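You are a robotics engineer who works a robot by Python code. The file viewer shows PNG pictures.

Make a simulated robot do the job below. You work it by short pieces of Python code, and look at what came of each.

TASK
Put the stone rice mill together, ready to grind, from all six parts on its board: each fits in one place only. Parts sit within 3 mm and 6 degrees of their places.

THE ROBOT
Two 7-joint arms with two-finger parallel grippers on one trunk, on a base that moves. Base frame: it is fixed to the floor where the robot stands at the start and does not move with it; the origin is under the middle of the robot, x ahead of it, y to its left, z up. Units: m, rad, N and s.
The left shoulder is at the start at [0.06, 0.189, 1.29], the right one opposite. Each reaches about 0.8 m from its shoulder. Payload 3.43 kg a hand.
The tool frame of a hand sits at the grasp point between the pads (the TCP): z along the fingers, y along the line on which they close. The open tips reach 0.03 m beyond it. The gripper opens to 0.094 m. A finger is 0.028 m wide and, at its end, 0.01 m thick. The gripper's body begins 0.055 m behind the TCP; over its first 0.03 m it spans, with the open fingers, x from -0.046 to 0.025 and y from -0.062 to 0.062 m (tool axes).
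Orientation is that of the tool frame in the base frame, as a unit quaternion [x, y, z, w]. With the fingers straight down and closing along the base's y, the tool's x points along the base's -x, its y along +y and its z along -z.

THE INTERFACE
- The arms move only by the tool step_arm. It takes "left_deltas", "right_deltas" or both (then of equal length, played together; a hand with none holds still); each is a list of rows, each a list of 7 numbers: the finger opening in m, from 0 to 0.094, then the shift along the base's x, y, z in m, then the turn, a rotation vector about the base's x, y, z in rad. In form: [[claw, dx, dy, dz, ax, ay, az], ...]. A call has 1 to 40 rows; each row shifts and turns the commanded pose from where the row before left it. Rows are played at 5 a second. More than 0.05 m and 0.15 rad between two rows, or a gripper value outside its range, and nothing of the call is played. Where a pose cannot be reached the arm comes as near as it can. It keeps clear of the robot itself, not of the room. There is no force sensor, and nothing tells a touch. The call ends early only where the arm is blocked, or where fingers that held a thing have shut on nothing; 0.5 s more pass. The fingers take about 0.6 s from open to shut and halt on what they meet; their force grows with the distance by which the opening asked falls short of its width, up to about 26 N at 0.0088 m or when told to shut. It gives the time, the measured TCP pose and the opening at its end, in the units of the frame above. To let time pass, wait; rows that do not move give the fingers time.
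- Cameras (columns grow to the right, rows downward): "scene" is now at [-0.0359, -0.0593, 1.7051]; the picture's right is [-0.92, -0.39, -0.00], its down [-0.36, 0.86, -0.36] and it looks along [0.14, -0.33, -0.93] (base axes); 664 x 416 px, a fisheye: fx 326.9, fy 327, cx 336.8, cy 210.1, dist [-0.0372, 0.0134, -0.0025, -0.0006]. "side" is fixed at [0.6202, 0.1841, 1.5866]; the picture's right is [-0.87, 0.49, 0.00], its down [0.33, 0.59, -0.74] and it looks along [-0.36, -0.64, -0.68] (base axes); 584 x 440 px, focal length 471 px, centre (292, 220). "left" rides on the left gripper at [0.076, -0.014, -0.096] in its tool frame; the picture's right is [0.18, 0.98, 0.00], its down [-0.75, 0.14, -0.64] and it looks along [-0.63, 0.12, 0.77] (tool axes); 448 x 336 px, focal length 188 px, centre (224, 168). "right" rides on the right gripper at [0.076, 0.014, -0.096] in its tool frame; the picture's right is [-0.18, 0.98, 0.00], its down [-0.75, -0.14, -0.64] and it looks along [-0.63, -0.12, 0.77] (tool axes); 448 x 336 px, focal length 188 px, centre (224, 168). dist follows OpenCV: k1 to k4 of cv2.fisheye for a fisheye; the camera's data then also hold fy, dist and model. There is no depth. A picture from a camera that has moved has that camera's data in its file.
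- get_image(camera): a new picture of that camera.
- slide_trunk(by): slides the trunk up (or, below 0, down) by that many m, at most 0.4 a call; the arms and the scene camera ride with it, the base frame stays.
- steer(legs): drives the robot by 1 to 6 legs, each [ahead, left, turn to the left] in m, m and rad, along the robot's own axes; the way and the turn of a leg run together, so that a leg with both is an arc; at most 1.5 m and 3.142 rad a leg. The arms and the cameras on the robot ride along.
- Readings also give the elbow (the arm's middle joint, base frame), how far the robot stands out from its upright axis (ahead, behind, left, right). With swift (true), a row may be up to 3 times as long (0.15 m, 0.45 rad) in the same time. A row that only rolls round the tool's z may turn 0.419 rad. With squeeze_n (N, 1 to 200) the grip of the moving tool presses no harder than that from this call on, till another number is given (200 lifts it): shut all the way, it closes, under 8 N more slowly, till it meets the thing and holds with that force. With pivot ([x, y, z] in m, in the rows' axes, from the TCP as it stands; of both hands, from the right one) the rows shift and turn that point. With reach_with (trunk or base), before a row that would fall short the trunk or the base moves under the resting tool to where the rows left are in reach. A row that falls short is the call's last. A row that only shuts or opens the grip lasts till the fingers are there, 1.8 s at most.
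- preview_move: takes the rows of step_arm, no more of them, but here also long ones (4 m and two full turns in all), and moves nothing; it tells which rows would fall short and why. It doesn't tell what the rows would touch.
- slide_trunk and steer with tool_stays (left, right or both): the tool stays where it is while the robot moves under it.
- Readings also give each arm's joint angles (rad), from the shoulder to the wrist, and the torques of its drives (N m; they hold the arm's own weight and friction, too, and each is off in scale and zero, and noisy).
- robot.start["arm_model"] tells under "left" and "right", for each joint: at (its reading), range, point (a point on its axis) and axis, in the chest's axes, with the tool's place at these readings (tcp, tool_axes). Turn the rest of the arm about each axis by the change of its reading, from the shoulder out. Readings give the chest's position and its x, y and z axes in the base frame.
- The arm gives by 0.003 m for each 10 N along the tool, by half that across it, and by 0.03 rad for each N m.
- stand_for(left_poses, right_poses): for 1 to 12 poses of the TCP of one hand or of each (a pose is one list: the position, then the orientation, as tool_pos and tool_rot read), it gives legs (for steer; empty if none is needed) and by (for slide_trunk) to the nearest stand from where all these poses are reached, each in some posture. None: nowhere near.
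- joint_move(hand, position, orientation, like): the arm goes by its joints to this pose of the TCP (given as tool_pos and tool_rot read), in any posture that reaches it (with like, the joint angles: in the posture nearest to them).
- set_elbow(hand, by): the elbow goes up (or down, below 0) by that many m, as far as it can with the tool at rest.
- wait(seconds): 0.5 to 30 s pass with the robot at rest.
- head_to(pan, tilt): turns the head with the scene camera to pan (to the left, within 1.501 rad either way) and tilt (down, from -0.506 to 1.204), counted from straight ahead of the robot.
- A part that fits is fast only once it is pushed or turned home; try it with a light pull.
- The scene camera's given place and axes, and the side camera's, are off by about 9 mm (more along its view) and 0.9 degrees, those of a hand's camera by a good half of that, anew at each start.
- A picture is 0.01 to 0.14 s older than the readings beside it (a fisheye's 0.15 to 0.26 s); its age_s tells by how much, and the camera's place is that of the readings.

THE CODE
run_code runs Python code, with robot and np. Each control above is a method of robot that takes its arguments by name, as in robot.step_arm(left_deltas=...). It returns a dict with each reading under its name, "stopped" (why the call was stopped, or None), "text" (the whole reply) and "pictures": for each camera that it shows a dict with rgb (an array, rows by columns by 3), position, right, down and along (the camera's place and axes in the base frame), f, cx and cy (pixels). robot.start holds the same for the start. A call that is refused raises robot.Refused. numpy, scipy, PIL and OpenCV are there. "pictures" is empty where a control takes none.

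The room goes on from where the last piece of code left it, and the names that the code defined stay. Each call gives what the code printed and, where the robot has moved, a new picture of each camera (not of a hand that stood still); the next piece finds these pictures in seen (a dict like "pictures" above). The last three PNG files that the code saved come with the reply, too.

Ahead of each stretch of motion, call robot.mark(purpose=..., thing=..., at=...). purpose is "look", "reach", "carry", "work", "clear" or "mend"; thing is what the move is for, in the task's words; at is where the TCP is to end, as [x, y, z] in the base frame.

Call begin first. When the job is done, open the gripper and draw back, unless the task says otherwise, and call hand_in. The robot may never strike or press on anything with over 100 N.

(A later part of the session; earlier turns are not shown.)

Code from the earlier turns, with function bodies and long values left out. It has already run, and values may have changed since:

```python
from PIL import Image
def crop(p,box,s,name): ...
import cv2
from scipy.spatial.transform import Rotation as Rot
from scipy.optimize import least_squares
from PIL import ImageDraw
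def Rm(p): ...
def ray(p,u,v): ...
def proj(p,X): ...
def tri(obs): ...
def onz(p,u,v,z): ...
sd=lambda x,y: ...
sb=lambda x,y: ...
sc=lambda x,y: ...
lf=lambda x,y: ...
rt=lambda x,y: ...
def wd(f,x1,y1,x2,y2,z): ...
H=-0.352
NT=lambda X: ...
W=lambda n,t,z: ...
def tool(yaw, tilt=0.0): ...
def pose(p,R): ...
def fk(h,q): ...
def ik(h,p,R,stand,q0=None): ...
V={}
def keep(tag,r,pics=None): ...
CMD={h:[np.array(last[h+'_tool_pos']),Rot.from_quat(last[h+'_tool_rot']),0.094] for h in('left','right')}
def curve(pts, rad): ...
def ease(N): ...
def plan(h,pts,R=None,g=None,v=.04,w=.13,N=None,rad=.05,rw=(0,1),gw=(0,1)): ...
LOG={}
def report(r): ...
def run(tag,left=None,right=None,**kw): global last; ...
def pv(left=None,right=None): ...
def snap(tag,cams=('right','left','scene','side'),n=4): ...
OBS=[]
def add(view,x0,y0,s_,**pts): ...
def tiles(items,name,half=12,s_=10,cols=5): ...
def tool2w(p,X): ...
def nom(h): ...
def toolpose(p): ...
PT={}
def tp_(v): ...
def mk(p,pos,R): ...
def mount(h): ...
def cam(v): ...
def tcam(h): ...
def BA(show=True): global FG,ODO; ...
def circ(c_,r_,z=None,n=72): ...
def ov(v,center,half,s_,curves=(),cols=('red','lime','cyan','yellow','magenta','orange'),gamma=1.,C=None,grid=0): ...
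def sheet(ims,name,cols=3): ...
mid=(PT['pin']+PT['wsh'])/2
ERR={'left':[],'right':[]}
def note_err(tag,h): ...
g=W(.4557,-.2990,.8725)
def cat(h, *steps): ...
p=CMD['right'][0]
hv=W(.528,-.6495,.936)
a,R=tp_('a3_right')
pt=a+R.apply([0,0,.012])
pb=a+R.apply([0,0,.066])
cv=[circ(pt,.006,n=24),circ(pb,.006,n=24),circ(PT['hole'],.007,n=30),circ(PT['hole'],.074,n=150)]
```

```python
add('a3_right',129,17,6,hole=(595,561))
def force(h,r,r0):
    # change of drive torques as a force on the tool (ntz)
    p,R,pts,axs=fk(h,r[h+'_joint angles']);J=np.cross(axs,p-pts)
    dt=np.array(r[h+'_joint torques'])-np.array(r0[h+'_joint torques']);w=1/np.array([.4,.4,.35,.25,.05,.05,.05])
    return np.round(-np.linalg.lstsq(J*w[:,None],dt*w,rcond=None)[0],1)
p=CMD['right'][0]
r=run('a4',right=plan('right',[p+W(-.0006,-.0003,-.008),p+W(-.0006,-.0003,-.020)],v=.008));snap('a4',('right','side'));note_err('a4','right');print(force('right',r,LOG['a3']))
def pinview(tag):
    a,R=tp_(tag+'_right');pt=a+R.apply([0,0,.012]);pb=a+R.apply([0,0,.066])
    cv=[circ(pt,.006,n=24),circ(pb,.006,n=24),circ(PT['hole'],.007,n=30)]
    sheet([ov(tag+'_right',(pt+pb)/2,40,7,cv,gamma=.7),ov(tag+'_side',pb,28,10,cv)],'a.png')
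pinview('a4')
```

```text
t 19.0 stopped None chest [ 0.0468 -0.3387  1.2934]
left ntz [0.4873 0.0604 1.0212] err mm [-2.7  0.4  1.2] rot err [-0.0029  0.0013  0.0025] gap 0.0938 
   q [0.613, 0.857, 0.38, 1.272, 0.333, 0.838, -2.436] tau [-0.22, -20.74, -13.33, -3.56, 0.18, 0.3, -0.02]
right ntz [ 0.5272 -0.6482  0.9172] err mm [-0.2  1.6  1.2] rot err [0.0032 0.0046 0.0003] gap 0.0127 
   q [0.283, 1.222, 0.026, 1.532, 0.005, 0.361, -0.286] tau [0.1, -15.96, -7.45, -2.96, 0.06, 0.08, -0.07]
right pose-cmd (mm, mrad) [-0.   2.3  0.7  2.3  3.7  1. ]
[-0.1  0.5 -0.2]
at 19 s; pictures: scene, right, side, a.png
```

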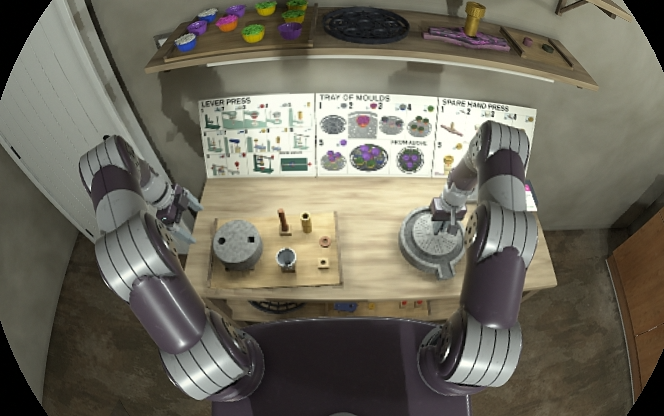

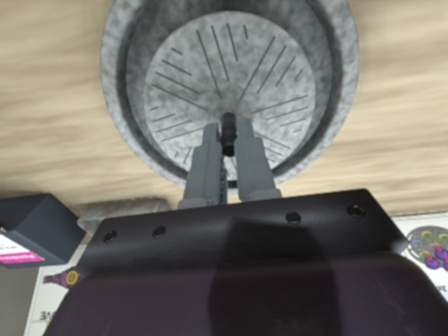

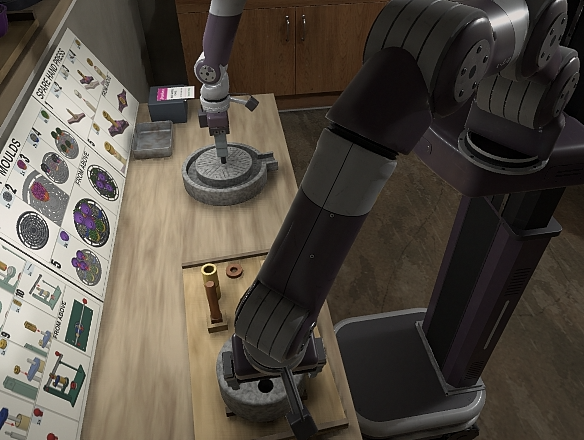

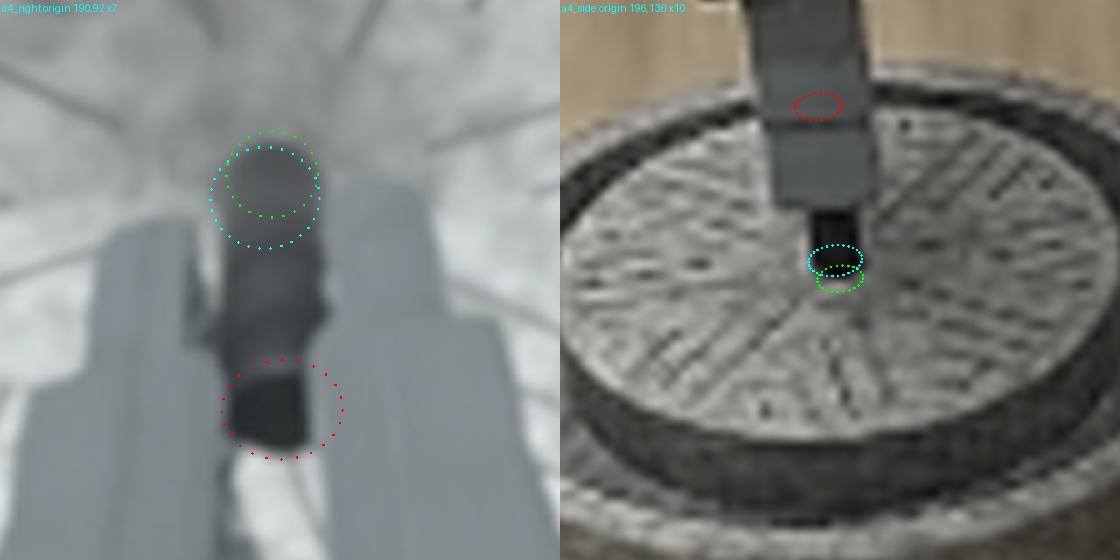

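```python
p=CMD['right'][0]
robot.mark(purpose='work',thing='pivot pin',at=list(map(float,p+[0,0,-.022])))
r=run('a5',right=plan('right',[p+W(0,0,-.021)],v=.007));snap('a5',('right','side'));note_err('a5','right');print(force('right',r,LOG['a4']));pinview('a5')
```

```text
t 20.4 stopped None chest [ 0.0457 -0.3385  1.2923]
left ntz [0.4867 0.0606 1.0213] err mm [-3.3  0.6  1.3] rot err [-0.0024 -0.0015  0.0029] gap 0.0938 
   q [0.613, 0.857, 0.38, 1.271, 0.333, 0.838, -2.435] tau [-0.34, -20.04, -13.64, -3.79, 0.18, 0.32, -0.06]
right ntz [ 0.5262 -0.6481  0.8989] err mm [-1.2  1.7  3.9] rot err [-0.0011  0.0059  0.0062] gap 0.0127 
   q [0.283, 1.279, 0.03, 1.48, 0.0, 0.358, -0.281] tau [-1.34, -14.42, -7.62, -4.14, 0.22, -0.58, -0.08]
right pose-cmd (mm, mrad) [-0.7  1.8  3.3  0.1  4.7  3.8]
[-3.9 -1.6  5.4]
at 20 s; pictures: scene, right, side, a.png
```

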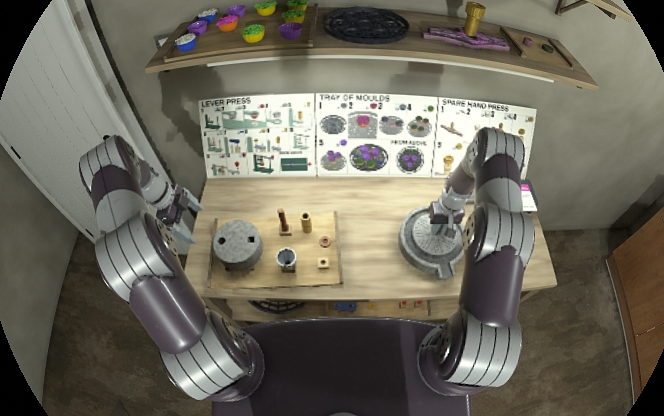

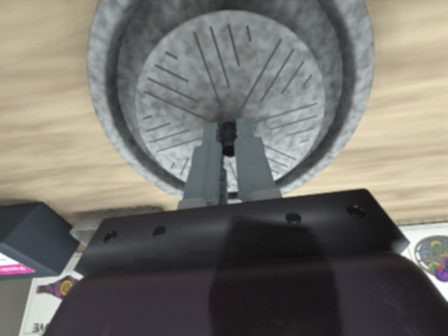

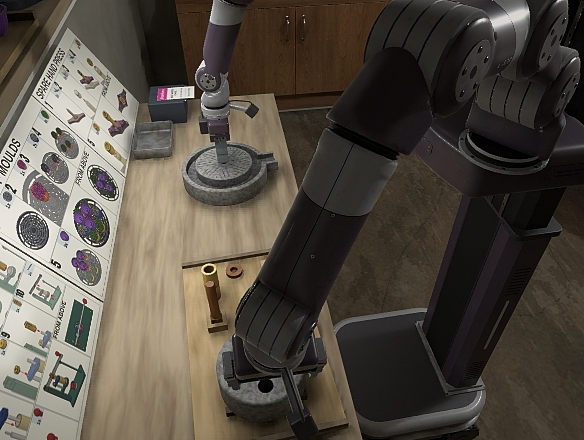

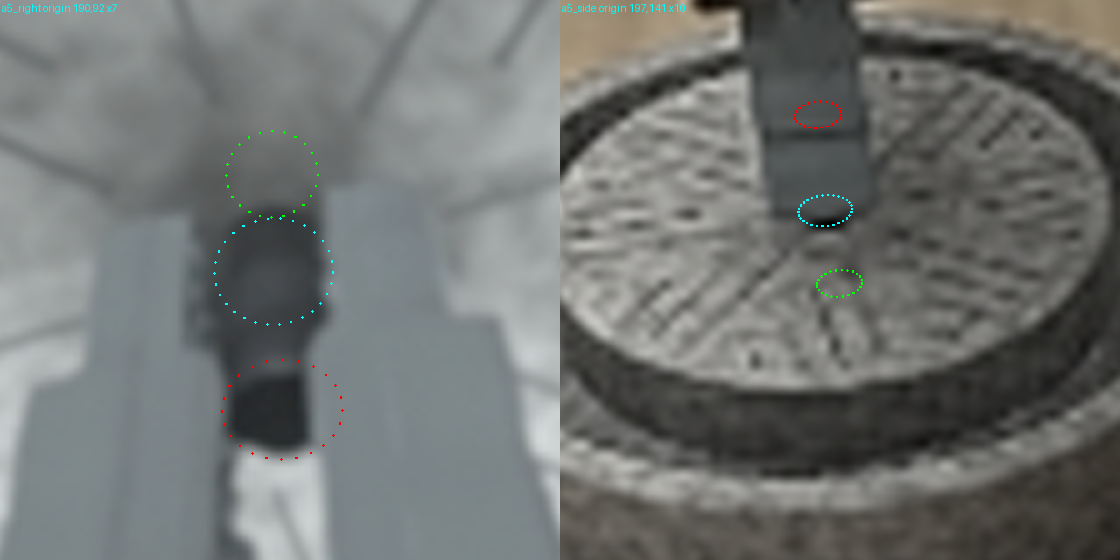

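```python
p=CMD['right'][0]
r=run('a6',right=plan('right',[p+W(-.0005,-.0002,-.005)],v=.003));snap('a6',('right','side'));note_err('a6','right');print(force('right',r,LOG['a4']));pinview('a6')
def planeshift(v0,v1,ctr,r0,r1,z):
    # motion of the hand camera between two views, from the texture on a level ring (ntz, mm; rot mrad)
    C0,C1=cam(v0),cam(v1)
    g=np.mgrid[-r1:r1:.001,-r1:r1:.001].reshape(2,-1).T;rr=np.hypot(*g.T);g=g[(rr>r0)&(rr<r1)]
    X=np.c_[g+ctr[:2],np.full(len(g),z)]
    ok=np.ones(len(X),bool)
    for C in(C0,C1):
        q=proj(C,X);ok&=(q[:,1]>3)&(q[:,1]<185)&(q[:,0]>3)&(q[:,0]<444)&~((abs(q[:,0]-228)<36+C['gap']*800+(q[:,1]-105)*.25)&(q[:,1]>103))
    X=X[ok]
    from scipy.ndimage import map_coordinates,gaussian_filter
    def hp(v):
        a=np.log(V[v]['rgb'].astype(float).mean(2)+5);return gaussian_filter(a,.8)-gaussian_filter(a,4)
    I0,I1=hp(v0),hp(v1);smp=lambda I,q:map_coordinates(I,[q[:,1]-.5,q[:,0]-.5],order=1)
    a0=smp(I0,proj(C0,X));t1=tp_(v1)[0];R1=Rot.from_matrix(Rm(C1))
    def f(x):
        Q=Rot.from_rotvec(x[3:]*1e-3);return smp(I1,proj(mk(C1,t1+x[:3]*1e-3+Q.apply(C1['position']-t1),Q*R1),X))-a0
    s_=least_squares(f,np.full(6,1e-3),loss='soft_l1',f_scale=.02,jac=lambda x:np.array([(f(x+d)-f(x-d))/.2 for d in np.eye(6)*.1]).T)
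    return np.round(NT(t1+s_.x[:3]*1e-3-tp_(v0)[0])*1e3,2),np.round(NT((Rot.from_rotvec(s_.x[3:]*1e-3)*tp_(v1)[1]*tp_(v0)[1].inv()).as_rotvec())*1e3,1),round(np.std(s_.fun)/np.std(a0),2)
for a_,b_ in(('a3','a4'),('a4','a5'),('a5','a6')):print(a_,b_,planeshift(a_+'_right',b_+'_right',PT['hole'],.015,.07,PT['hole'][2]))
```

```text
t 21.0 stopped None chest [ 0.0437 -0.3382  1.2923]
left ntz [0.4873 0.062  1.0212] err mm [-2.7  2.   1.2] rot err [-0.003   0.0006 -0.0019] gap 0.0938 
   q [0.611, 0.86, 0.379, 1.267, 0.333, 0.84, -2.433] tau [-0.41, -20.6, -14.0, -3.62, 0.14, 0.32, 0.04]
right ntz [ 0.5261 -0.6479  0.8988] err mm [-0.8  2.1  8.8] rot err [-0.0043  0.0013  0.0023] gap 0.0127 
   q [0.281, 1.283, 0.03, 1.473, -0.005, 0.358, -0.274] tau [-1.4, -8.92, -4.35, -2.67, 0.2, -0.64, -0.03]
right pose-cmd (mm, mrad) [ 0.3  2.4  8.6 -3.1  0.8  1.8]
[-4.2 -1.3 17.8]
a3 a4 (array([ -1.24,  -0.  , -18.77]), array([-0.2,  1.2, -0.1]), np.float64(0.15))
a4 a5 (array([  0.35,  -0.13, -18.56]), array([-1.4,  0.4, -0.6]), np.float64(0.16))
a5 a6 (array([-0.13,  0.2 , -0.1 ]), array([-3.6, -2.6, -0.5]), np.float64(0.04))
at 21 s; pictures: scene, side, a.png
```

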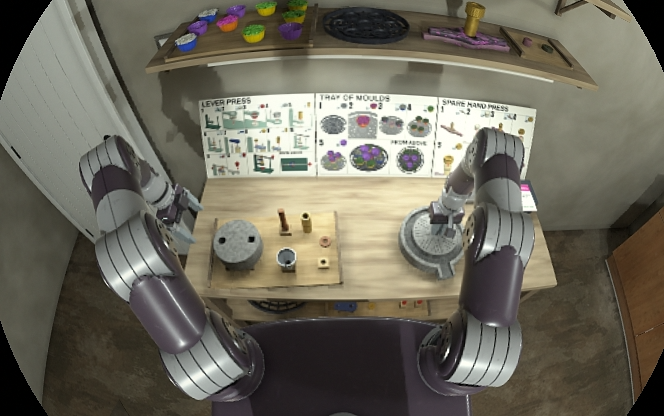

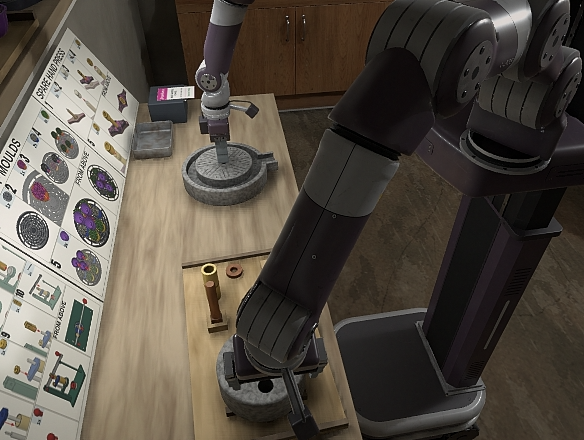

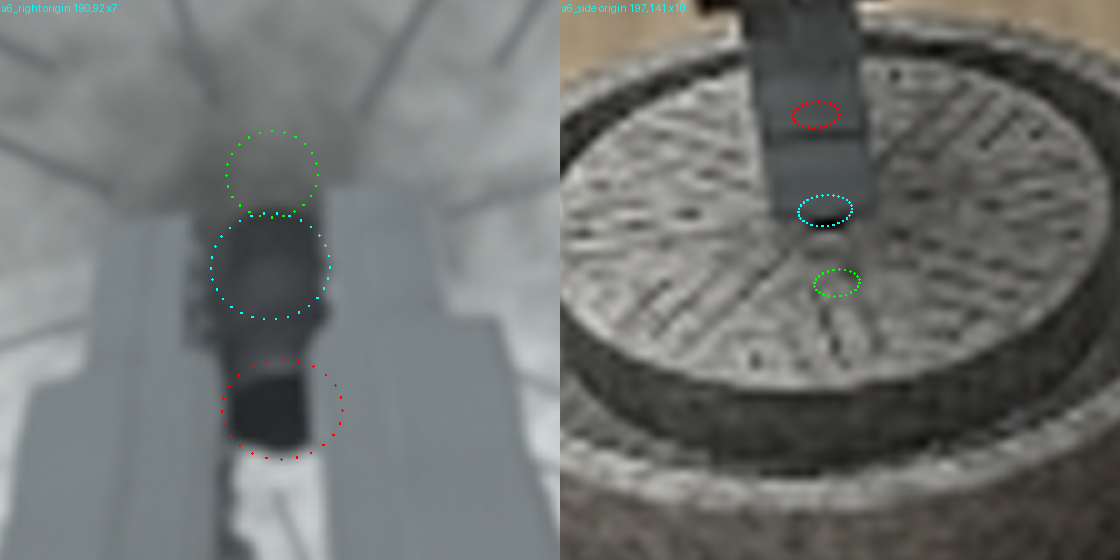

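```python
p=CMD['right'][0]
r=run('a7',right=plan('right',[p+W(0,0,.0115)],v=.006));snap('a7',('right','side'));note_err('a7','right');print(force('right',r,LOG['a4']));pinview('a7')
print(planeshift('a6_right','a7_right',PT['hole'],.015,.07,PT['hole'][2]))
```

```text
t 21.9 stopped None chest [ 0.0464 -0.3396  1.293 ]
left ntz [0.4871 0.0601 1.0205] err mm [-2.9  0.1  0.5] rot err [-0.0031  0.001   0.0008] gap 0.0938 
   q [0.613, 0.855, 0.38, 1.272, 0.333, 0.838, -2.435] tau [0.19, -20.67, -13.29, -3.31, 0.25, 0.23, -0.02]
right ntz [ 0.5279 -0.649   0.9017] err mm [1.  1.  0.2] rot err [-0.0004  0.002   0.0023] gap 0.0127 
   q [0.281, 1.264, 0.035, 1.492, 0.002, 0.351, -0.283] tau [-0.27, -16.49, -7.68, -3.1, 0.17, -0.06, -0.09]
right pose-cmd (mm, mrad) [ 1.3  2.   0.7 -0.1  1.7  2.3]
[-1.  -1.1 -0.2]
(array([-0.08, -0.04,  3.02]), array([ 3.2, -0.3,  1.2]), np.float64(0.08))
at 22 s; pictures: scene, right, side, a.png
```

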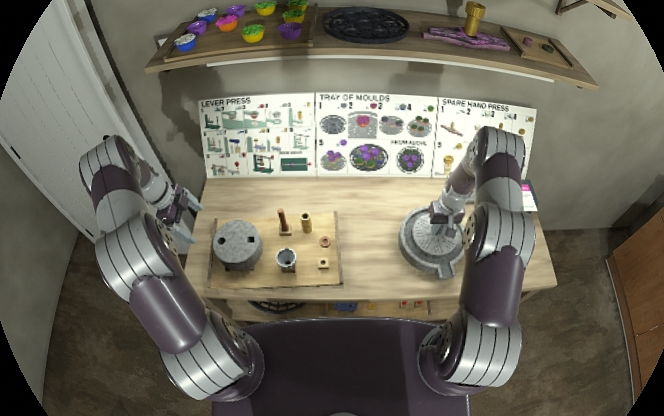

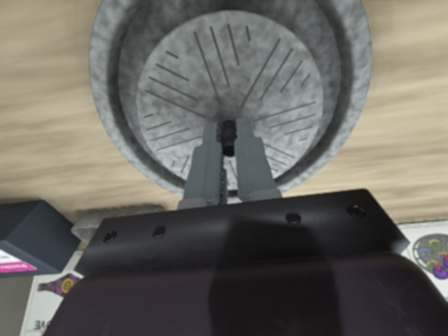

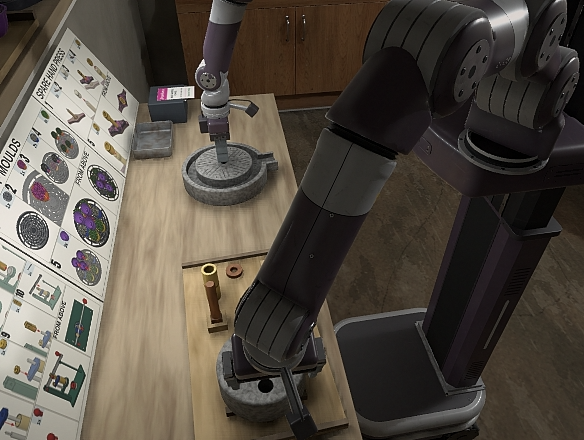

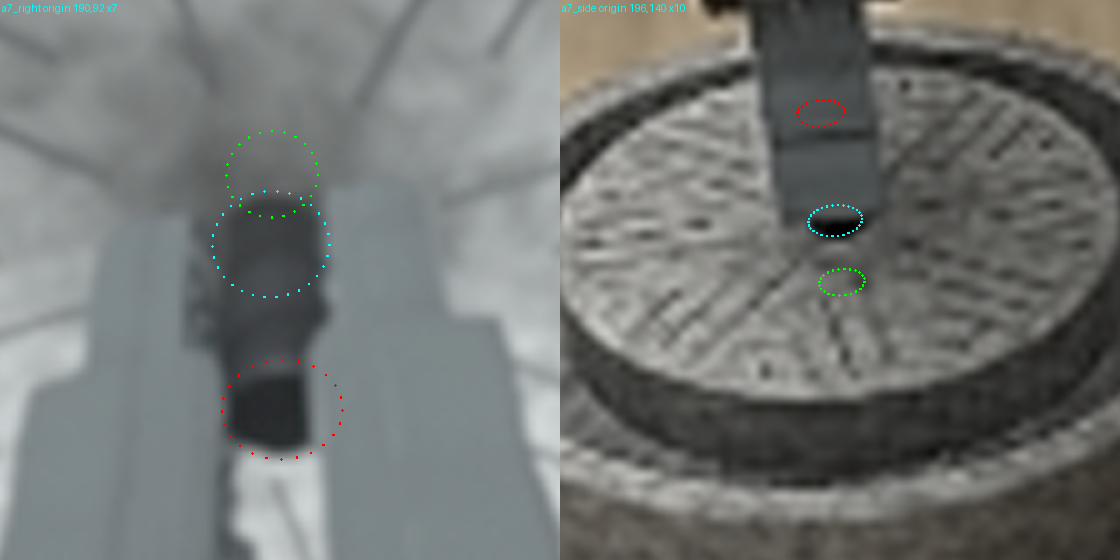

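```python
p=CMD['right'][0]
r=run('a8',right=plan('right',[p+W(-.0005,-.0003,-.003),p+W(-.0005,-.0003,-.0185)],v=.006));snap('a8',('right','side'));note_err('a8','right');print(force('right',r,LOG['a4']));pinview('a8')
print(planeshift('a6_right','a8_right',PT['hole'],.015,.07,PT['hole'][2]))
```

```text
t 23.4 stopped None chest [ 0.0438 -0.3364  1.2922]
left ntz [0.4862 0.0614 1.0202] err mm [-3.8  1.4  0.2] rot err [-0.004  -0.0007 -0.    ] gap 0.0938 
   q [0.611, 0.862, 0.379, 1.265, 0.332, 0.84, -2.431] tau [0.08, -21.55, -13.4, -2.99, 0.23, 0.32, -0.06]
right ntz [ 0.5274 -0.6475  0.8935] err mm [ 1.   2.8 10.5] rot err [ 0.0011 -0.0059  0.0023] gap 0.0127 
   q [0.284, 1.293, 0.035, 1.459, 0.009, 0.349, -0.291] tau [0.46, -6.08, -1.3, -0.64, -0.01, -0.37, -0.08]
right pose-cmd (mm, mrad) [ 1.   3.2 11.1  0.7 -5.3  2.3]
[-1.9  1.5 24.7]
(array([ 0.44, -0.17, -4.39]), array([ 2.6, -6.7,  0.9]), np.float64(0.09))
at 23 s; pictures: scene, right, side, a.png
```

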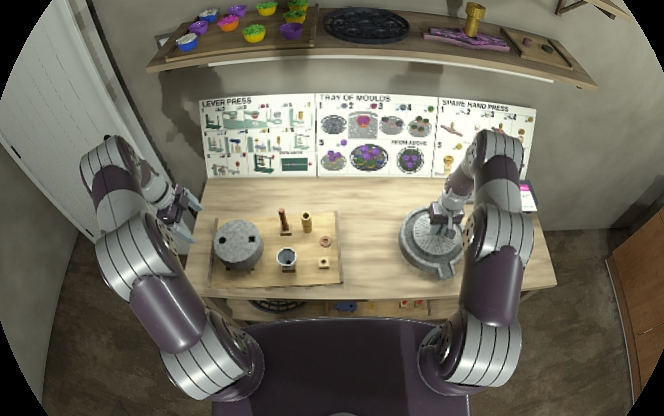

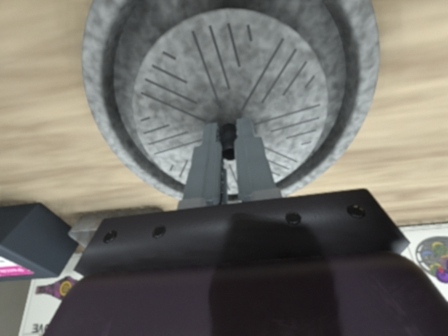

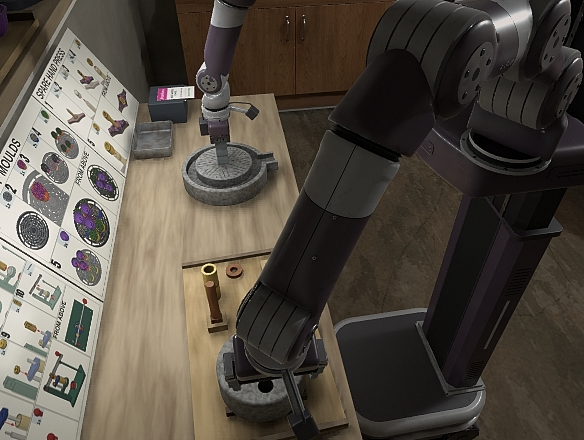

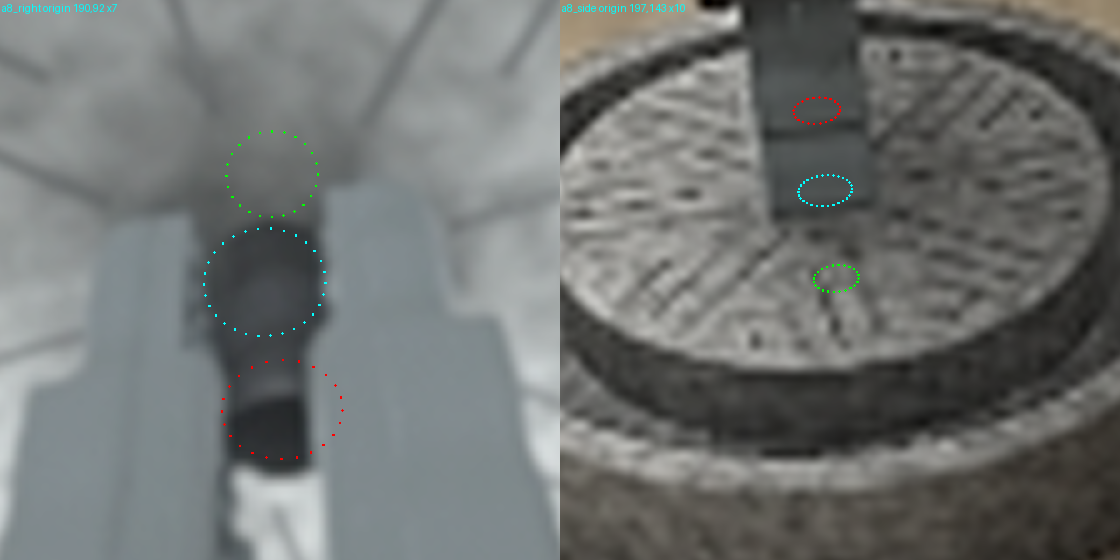

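```python
p=CMD['right'][0]
r=run('a9',right=plan('right',[p+W(0,0,.0125)],v=.006));snap('a9',('right','side'));note_err('a9','right');print(force('right',r,LOG['a4']));pinview('a9')
print(planeshift('a8_right','a9_right',PT['hole'],.015,.07,PT['hole'][2]))
```

```text
t 24.7 stopped None chest [ 0.0459 -0.3393  1.2918]
left ntz [0.4875 0.0618 1.0203] err mm [-2.5  1.8  0.3] rot err [-0.0019  0.0027  0.0006] gap 0.0938 
   q [0.613, 0.855, 0.38, 1.272, 0.333, 0.838, -2.436] tau [-0.22, -20.03, -13.4, -3.65, 0.25, 0.33, 0.01]
right ntz [ 0.5278 -0.6488  0.8971] err mm [1.4 1.5 1.6] rot err [ 0.0023 -0.0016  0.0023] gap 0.0127 
   q [0.284, 1.272, 0.042, 1.482, 0.007, 0.342, -0.291] tau [0.26, -14.7, -6.96, -2.55, 0.07, 0.52, -0.09]
right pose-cmd (mm, mrad) [ 0.6  1.5  1.   1.9 -1.5  2. ]
[ 1.9 -0.5 -0.2]
(array([-0.74, -0.36,  2.69]), array([1.2, 2.6, 0.4]), np.float64(0.08))
at 25 s; pictures: scene, side, a.png
```

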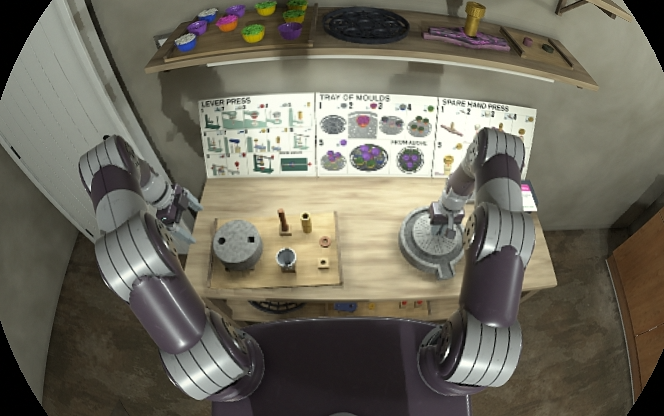

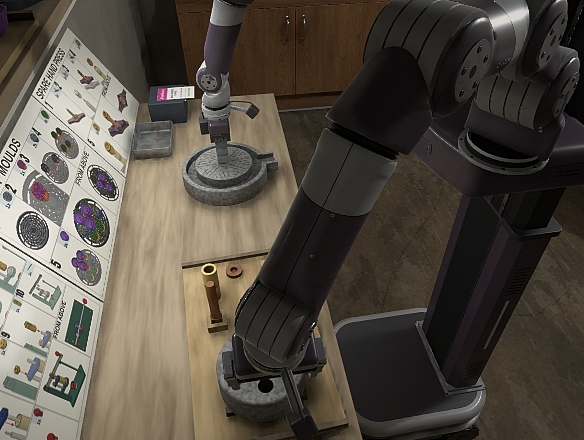

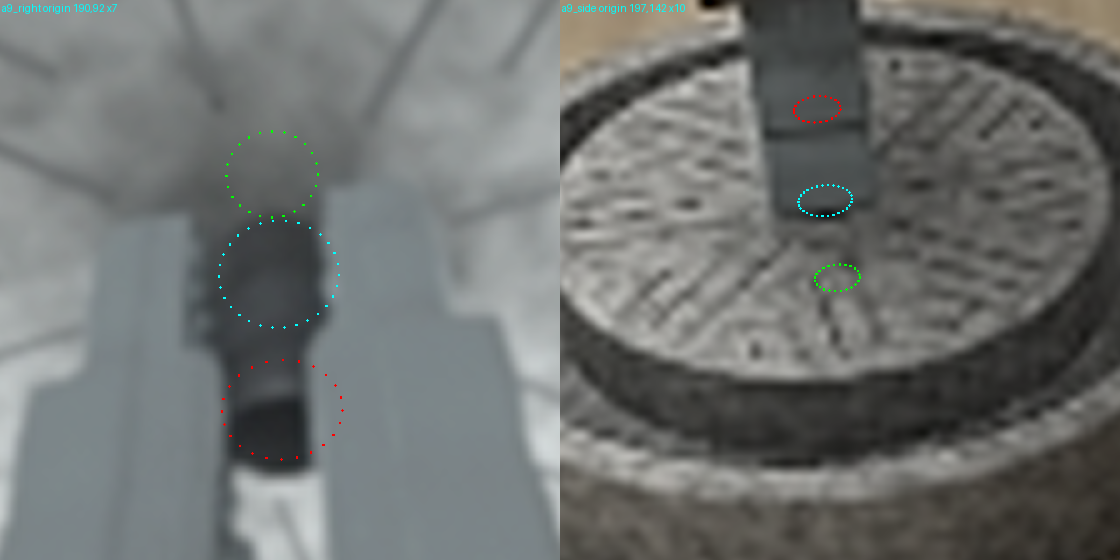

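```python
p=CMD['right'][0]
r=run('a10',right=cat('right',dict(pts=[p+W(.0004,.0001,.025)],v=.012),dict(pts=[p+W(.0004,.0001,.014)],v=.006)));snap('a10',('right','side'));note_err('a10','right');print(force('right',r,LOG['a4']))
if r['right_tool_pos'][2]-CMD['right'][0][2]<.003:
    p=CMD['right'][0]
    r=run('a11',right=plan('right',[p+W(0,0,-.023)],v=.008));snap('a11',('right','side'));note_err('a11','right');print(force('right',r,LOG['a4']))
    print(planeshift('a8_right','a11_right',PT['hole'],.015,.07,PT['hole'][2]))
    p=CMD['right'][0]
    r=run('a12',right=plan('right',[p+W(0,0,.0075)],v=.004));snap('a12',('right','side'));note_err('a12','right');print(force('right',r,LOG['a4']));pinview('a12')
    print(planeshift('a11_right','a12_right',PT['hole'],.015,.07,PT['hole'][2]))
```

```text
t 26.3 stopped None chest [ 0.0462 -0.3393  1.2918]
left ntz [0.4878 0.0619 1.02  ] err mm [-2.2  1.9  0. ] rot err [-0.0019  0.0027  0.0006] gap 0.0938 
   q [0.613, 0.855, 0.38, 1.272, 0.333, 0.838, -2.436] tau [-0.29, -21.58, -13.41, -2.79, 0.2, 0.24, -0.13]
right ntz [ 0.5266 -0.6491  0.9103] err mm [-0.2  1.1  0.8] rot err [0.002  0.0004 0.0043] gap 0.0127 
   q [0.284, 1.229, 0.045, 1.51, 0.007, 0.356, -0.291] tau [-0.19, -15.15, -7.59, -3.02, -0.04, 0.32, -0.04]
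right pose-cmd (mm, mrad) [0.7 1.2 1.8 2.3 0.8 3.7]
[ 1.1  0.3 -0.6]
t 27.3 stopped None chest [ 0.0425 -0.3367  1.2936]
left ntz [0.4868 0.0613 1.0217] err mm [-3.2  1.3  1.7] rot err [-0.0031  0.001   0.0008] gap 0.0938 
   q [0.613, 0.859, 0.38, 1.269, 0.333, 0.838, -2.435] tau [-1.08, -20.2, -13.89, -3.52, 0.15, 0.36, -0.04]
right ntz [ 0.5262 -0.6484  0.8943] err mm [-0.6  1.8  7.8] rot err [-0.0036 -0.0027  0.0023] gap 0.0127 
   q [0.283, 1.285, 0.049, 1.457, -0.003, 0.349, -0.278] tau [-0.48, -9.19, -3.95, -1.82, 0.21, -0.08, -0.09]
right pose-cmd (mm, mrad) [ 0.3  2.   8.1 -4.2 -3.   2.2]
[-1.4 -1.5 14.9]
(array([-0.62, -0.27, -0.07]), array([-3. ,  3.2, -0.8]), np.float64(0.06))
t 27.9 stopped None chest [ 0.0464 -0.3387  1.2924]
left ntz [0.4903 0.0602 1.0201] err mm [0.3 0.2 0.1] rot err [-0.0019  0.0027  0.0006] gap 0.0938 
   q [0.611, 0.857, 0.38, 1.271, 0.333, 0.838, -2.435] tau [0.51, -21.28, -13.06, -3.21, 0.32, 0.2, -0.05]
right ntz [ 0.5263 -0.6484  0.8945] err mm [-0.5  1.8  0.5] rot err [0.002  0.0004 0.0043] gap 0.0127 
   q [0.283, 1.274, 0.052, 1.47, 0.003, 0.346, -0.286] tau [-0.39, -15.54, -7.7, -3.19, 0.08, 0.14, -0.08]
right pose-cmd (mm, mrad) [-0.   2.   0.6  1.   0.3  4.4]
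[-0.  -0.6 -0.2]
(array([ 0.03, -0.01,  0.14]), array([3.7, 2. , 1.1]), np.float64(0.04))
at 28 s; pictures: scene, side, a.png
```

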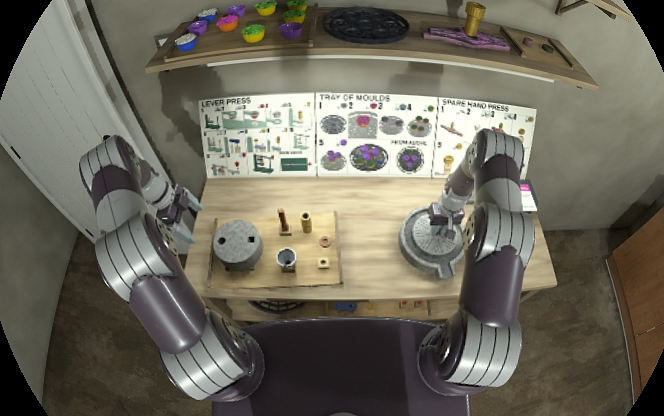

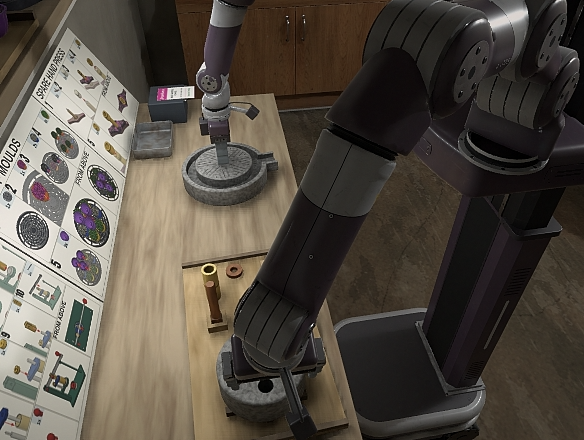

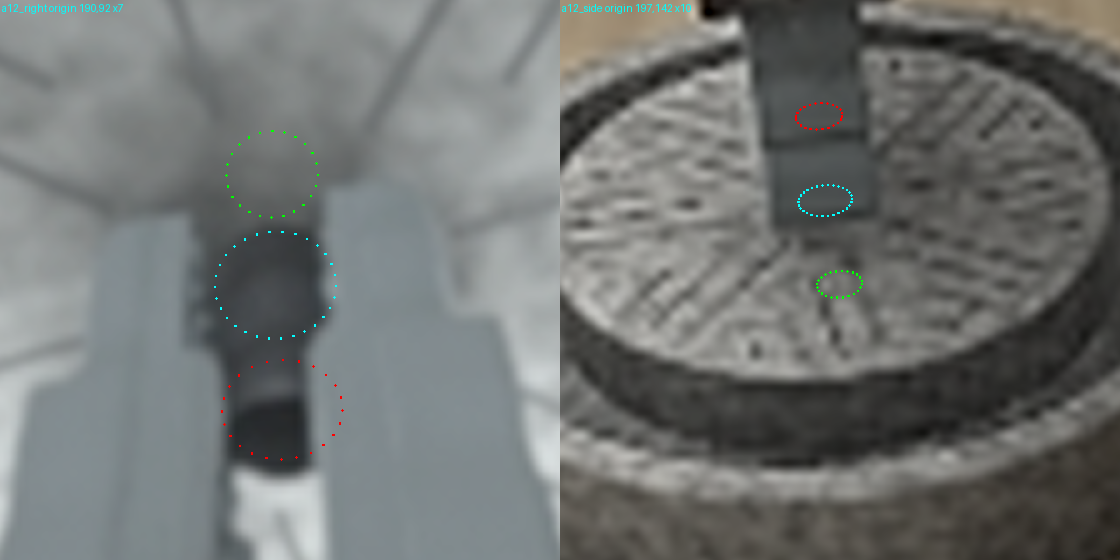

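```python
add('a1_right',100,40,3.5,bA=(428,551),bB=(231,22))
add('s1_left',200,50,6,bA=(103,662),bB=(181,101))
add('s0_side',170,230,5,bA=(61,181),bB=(615,88))
add('a2_right',0,0,1,bB=(147.5,52))
BA()
cv=[np.linspace(PT['bA'],PT['bB'],60),circ(PT['wsh'],.018,n=40),circ(PT['slv'],.015,n=40)]
Rw=tool(H+1.1);gp=PT['wsh']*[1,1,0]+[0,0,.838]
def box(p,R,x0,x1,y0,y1,z,n=12):
    cs=[[x0,y0,z],[x1,y0,z],[x1,y1,z],[x0,y1,z],[x0,y0,z]];return p+R.apply(np.concatenate([np.linspace(cs[i],cs[i+1],n) for i in range(4)]))
cv+=[np.r_[box(gp,Rw,-.014,.014,.024,.034,.03),box(gp,Rw,-.014,.014,-.024,-.034,.03)]]
print(min(NT(x)[1] for x in cv[-1]), Rw.inv().apply(PT['slv']-gp))
sheet([ov('a1_right',PT['wsh'],100,3,cv),ov('s1_left',PT['wsh'],60,5,cv)],'a.png')
```

```text
left [ 0.0058 -0.0025 -0.008  -0.0068  0.0064 -0.0025] +- [0.0007 0.0004 0.0012 0.002  0.0022 0.0018]
right [-0.0017 -0.0047  0.0001  0.0003 -0.001  -0.0005] +- [0.0007 0.0005 0.0012 0.0031 0.0036 0.0021]
scene [ 0.0001  0.001  -0.0006  0.0021  0.0031  0.0155] +- [0.0039 0.0039 0.0025 0.0041 0.004  0.0026]
side [ 0.0007  0.      0.0032 -0.0015 -0.0002  0.0039] +- [0.003  0.0033 0.0032 0.0032 0.003  0.0038]
odo [ 0.0009 -0.0008 -0.0001] fg [-0.0008  0.0003  0.0005] cost 32.278700406354034 100
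bA [ 0.6411 -0.3334  0.8135] +- [0.001  0.0009 0.0017]
bB [ 0.3938 -0.3467  0.8136] +- [0.0006 0.0007 0.002 ]
fun [ 0.4494 -0.1933  0.8724] +- [0.0006 0.0006 0.0012]
hole [ 0.5279 -0.6478  0.8557] +- [0.0009 0.0007 0.0018]
peg [ 0.5736 -0.1762  0.9274] +- [0.0007 0.0009 0.0013]
pin [ 0.4557 -0.2982  0.8608] +- [0.0006 0.0005 0.0013]
rnd [0.499  0.0087 0.8801] +- [0.0007 0.0008 0.0013]
slv [ 0.5782 -0.2464  0.8901] +- [0.0007 0.0008 0.0014]
sq [ 0.504  -0.085   0.8804] +- [0.0006 0.0007 0.0012]
wsh [ 0.5305 -0.3037  0.814 ] +- [0.0007 0.0006 0.0014]
[]
-0.3315934847808398 [-0.0727 -0.0165 -0.0521]
at 28 s; pictures: a.png
```

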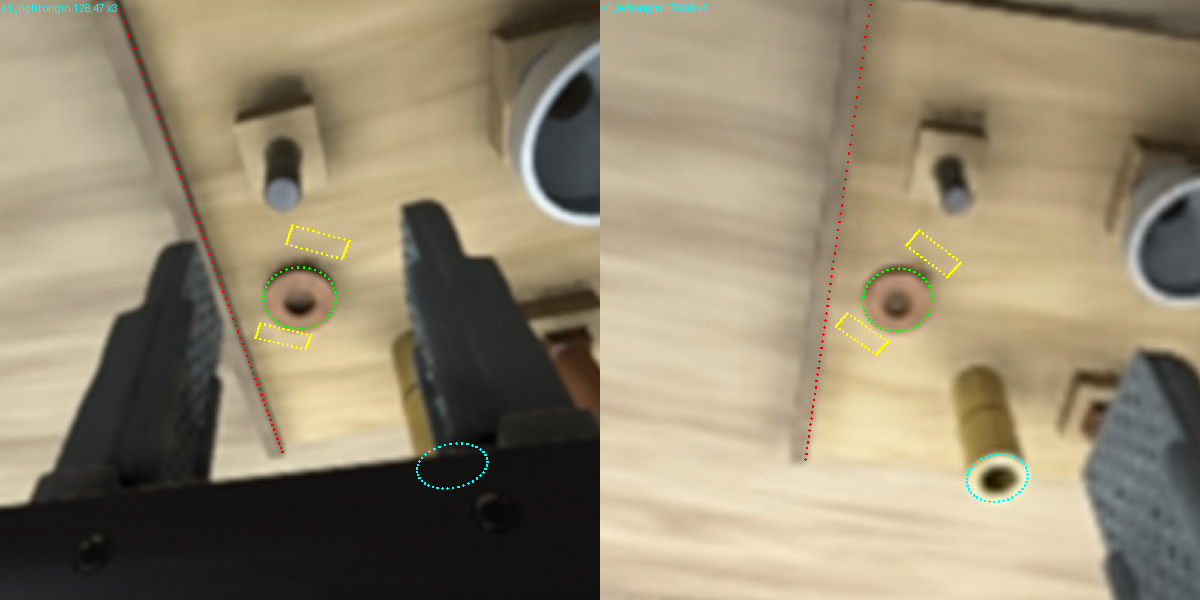

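```python
# fold the steady offset between reading and command into the tracked pose
e=np.mean([ERR['right'][i] for i in (0,1,2,3,6,9)],axis=0);print(e)
CMD['right'][0]=CMD['right'][0]+W(*e[:3])*1e-3;CMD['right'][1]=Rot.from_rotvec(W(*e[3:])*1e-3)*CMD['right'][1]
p=CMD['right'][0]
robot.mark(purpose='clear',thing='pivot pin',at=list(map(float,p+[0,0,.05])))
r=run('b0',right=cat('right',.048,dict(pts=[p+[0,0,.05]],v=.03)));snap('b0',('right','side'));note_err('b0','right')
gp=PT['wsh']*[1,1,0]+[0,0,.838]
robot.mark(purpose='reach',thing='washer',at=list(map(float,gp)))
r=run('b1',right=plan('right',[gp+[0,0,.1],gp+[0,0,.024]],Rw,v=.035,rw=(0,.85)));snap('b1');note_err('b1','right')
cv=[circ(PT['wsh'],.018,n=40),circ(PT['wsh'],.0073,n=24),circ(PT['wsh'],.018,.806,n=40),circ(PT['slv'],.015,.806,n=40)]
ptop=PT['hole']+[0,0,.030]
c2=[circ(ptop,.006,n=24),circ(PT['hole'],.007,n=30)]
sheet([ov('b1_right',PT['wsh'],40,7,cv),ov('b1_left',PT['wsh'],28,10,cv),ov('b0_right',ptop,35,8,c2),ov('b1_side',ptop,28,10,c2)],'a.png',2)
```

```text
[0.3789 1.8106 0.8403 1.2967 1.7023 2.5588]
t 29.4 stopped None chest [ 0.0461 -0.3385  1.2927]
left ntz [0.49   0.0604 1.0204] err mm [0.  0.4 0.4] rot err [-0.0019  0.0027  0.0006] gap 0.0938 
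   q [0.613, 0.857, 0.38, 1.271, 0.333, 0.838, -2.435] tau [0.46, -21.41, -13.37, -3.11, 0.22, 0.24, -0.13]
right ntz [ 0.5286 -0.6489  0.9452] err mm [ 1.5 -0.5  0.4] rot err [0.0003 0.0006 0.0017] gap 0.0479 
   q [0.284, 1.131, 0.051, 1.567, 0.002, 0.393, -0.286] tau [-0.01, -14.84, -7.42, -3.19, 0.08, 0.27, -0.09]
right pose-cmd (mm, mrad) [ 1.2 -0.   0.9 -0.1  0.5  1.5]
t 33.3 stopped None chest [ 0.0451 -0.337   1.2926]
left ntz [0.4874 0.0607 1.0194] err mm [-2.6  0.7 -0.6] rot err [-0.0019  0.0027  0.0006] gap 0.0938 
   q [0.611, 0.855, 0.382, 1.274, 0.333, 0.836, -2.435] tau [-0.29, -20.56, -13.72, -3.36, 0.24, 0.34, -0.02]
right ntz [ 0.5307 -0.3044  0.8603] err mm [ 0.2 -0.7 -1.7] rot err [ 0.003   0.0027 -0.007 ] gap 0.0479 
   q [-0.476, 1.456, 0.037, 1.148, 0.007, 0.501, -0.621] tau [-0.52, -16.82, -7.57, -3.36, 0.01, 0.12, -0.02]
right pose-cmd (mm, mrad) [ 0.  -1.4 -0.5  2.9  2.2 -6.5]
at 33 s; pictures: scene, right, side, a.png
```

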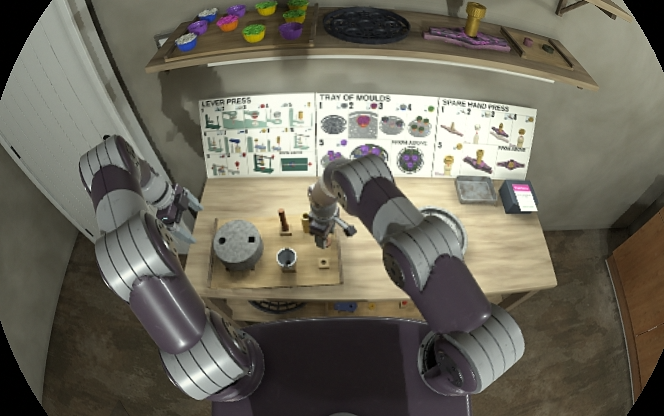

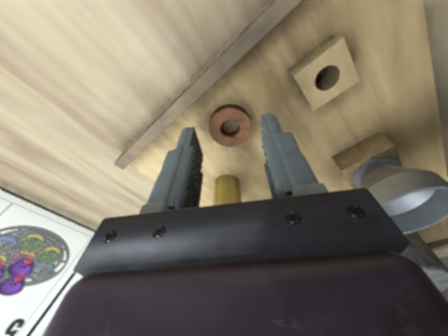

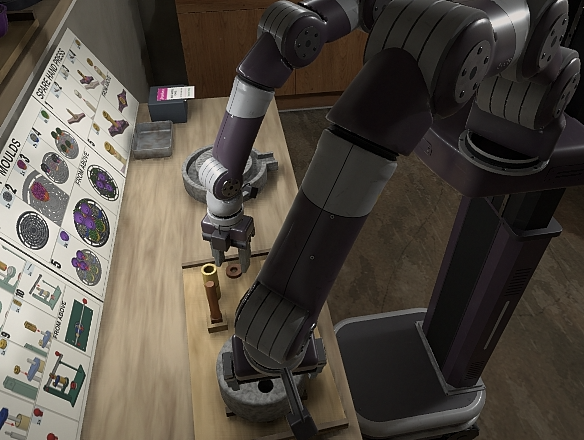

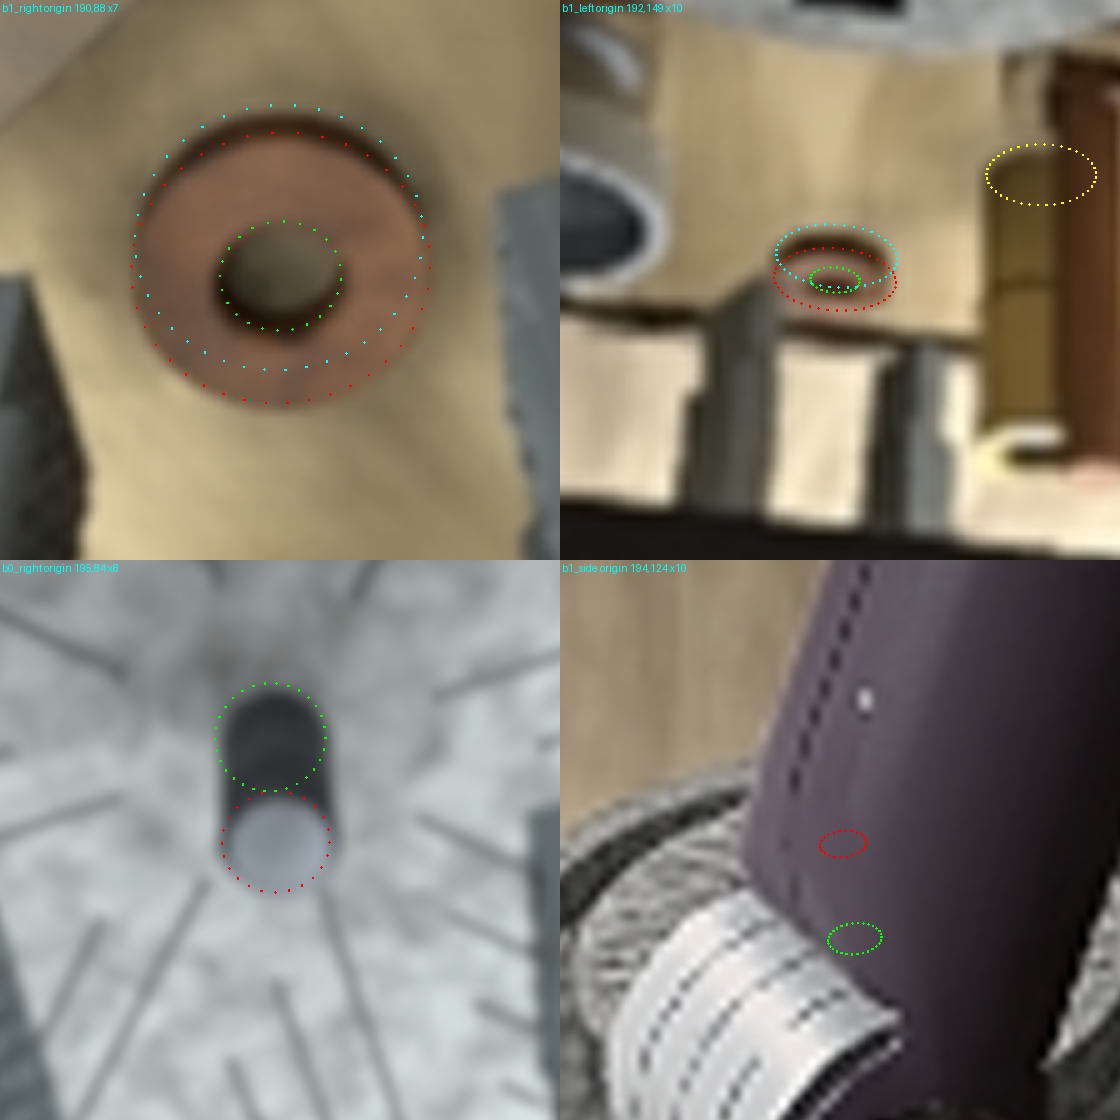

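```python
add('b1_right',190,88,7,wsh=(281,281));add('b0_right',195,84,8,ptop=(280,286));add('b1_right',0,0,1,bA=(123.5,168.5))
OBS=[o for o in OBS if o[1]!='ptop']
BA()
gp=PT['wsh']+[0,0,.0248]
robot.mark(purpose='reach',thing='washer',at=list(map(float,gp)))
r=run('b2',right=cat('right',dict(pts=[gp+W(0,.0005,0)],v=.012),0.0));snap('b2',('right','side'));note_err('b2','right');print(force('right',r,LOG['b1']))
if .03<r['right_finger_gap']<.04:
    hv=PT['hole']+[0,0,.030+.031+.006]
    robot.mark(purpose='carry',thing='washer',at=list(map(float,PT['hole']+[0,0,.031])))
    r=run('b3',right=plan('right',[gp+[0,0,.11],hv+[0,0,.026],hv],tool(H+.4),v=.035,rad=.04,rw=(.25,.9)));snap('b3');note_err('b3','right')
    a,R=tp_('b3_right');wc=a+R.apply([0,0,.0248]);ptop=PT['hole']+[0,0,.030]
    cv=[circ(wc,.018,n=40),circ(wc,.0076,n=24),circ(ptop,.006,n=24),circ(PT['hole'],.074,n=150)]
    sheet([ov('b3_right',wc,40,7,cv),ov('b3_side',wc,35,8,cv)],'a.png',2)
    print(planeshift('b0_right','b3_right',PT['hole'],.03,.07,PT['hole'][2]),NT(a-tp_('b0_right')[0]))
```

```text
left [ 0.0058 -0.0025 -0.008  -0.0069  0.0061 -0.0026] +- [0.0007 0.0004 0.0012 0.002  0.0021 0.0018]
right [-0.0016 -0.0047  0.0001 -0.0001 -0.0016 -0.0006] +- [0.0007 0.0005 0.0012 0.003  0.0034 0.0021]
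scene [ 0.0001  0.001  -0.0006  0.0022  0.003   0.0155] +- [0.0039 0.0039 0.0025 0.0041 0.004  0.0026]
side [ 0.0009 -0.0001  0.0032 -0.0016 -0.0004  0.0041] +- [0.003  0.0032 0.0032 0.0032 0.0029 0.0037]
odo [ 0.0009 -0.0009 -0.0001] fg [-0.0008  0.0003  0.0005] cost 32.40714492439788 104
bA [ 0.6412 -0.3332  0.8139] +- [0.0009 0.0006 0.0015]
bB [ 0.3939 -0.3466  0.8137] +- [0.0006 0.0007 0.0019]
fun [ 0.4494 -0.1932  0.8725] +- [0.0005 0.0005 0.0011]
hole [ 0.5279 -0.6478  0.8557] +- [0.0008 0.0007 0.0018]
peg [ 0.5736 -0.1762  0.9275] +- [0.0006 0.0009 0.0013]
pin [ 0.4557 -0.2981  0.8609] +- [0.0006 0.0005 0.0013]
rnd [0.499  0.0087 0.8803] +- [0.0006 0.0008 0.0012]
slv [ 0.5782 -0.2464  0.8902] +- [0.0007 0.0007 0.0013]
sq [ 0.504  -0.085   0.8806] +- [0.0006 0.0007 0.0012]
wsh [ 0.5305 -0.3036  0.8142] +- [0.0006 0.0005 0.0013]
[]
t 34.6 stopped None chest [ 0.0452 -0.337   1.2926]
left ntz [0.4873 0.0607 1.0194] err mm [-2.7  0.7 -0.6] rot err [-0.0019  0.0027  0.0006] gap 0.0938 
   q [0.611, 0.855, 0.382, 1.272, 0.333, 0.836, -2.435] tau [-0.52, -20.38, -13.69, -3.44, 0.26, 0.33, -0.09]
right ntz [ 0.531  -0.3032  0.8399] err mm [ 0.5 -0.1  0.9] rot err [-0.0013  0.0015 -0.0052] gap 0.0348 
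   q [-0.478, 1.531, 0.031, 1.075, 0.0, 0.503, -0.614] tau [-0.34, -16.74, -7.71, -3.31, -0.04, 0.11, -0.02]
right pose-cmd (mm, mrad) [ 0.8 -0.6  0.5  0.3  0.4 -4.6]
[-0.3  0.4  0.1]
t 38.8 stopped None chest [ 0.0461 -0.3384  1.2923]
left ntz [0.4874 0.0601 1.0196] err mm [-2.6  0.1 -0.4] rot err [-0.0019  0.0027  0.0006] gap 0.0938 
   q [0.613, 0.857, 0.38, 1.271, 0.333, 0.838, -2.435] tau [-0.67, -21.01, -13.56, -3.19, 0.21, 0.27, -0.05]
right ntz [ 0.5297 -0.6493  0.9228] err mm [ 1.8 -1.5  0.1] rot err [ 0.0026 -0.0011 -0.004 ] gap 0.0348 
   q [0.284, 1.131, 0.183, 1.443, 0.007, 0.382, -0.684] tau [-0.32, -14.89, -7.47, -3.23, 0.02, 0.21, -0.05]
right pose-cmd (mm, mrad) [ 1.3 -1.3 -0.2  2.1 -1.  -3.6]
(array([  1.01,  -0.36, -22.45]), array([  0.9,  -8.6, 393.5]), np.float64(0.18)) [ 0.0008 -0.0006 -0.0233]
at 39 s; pictures: scene, right, side, a.png
```

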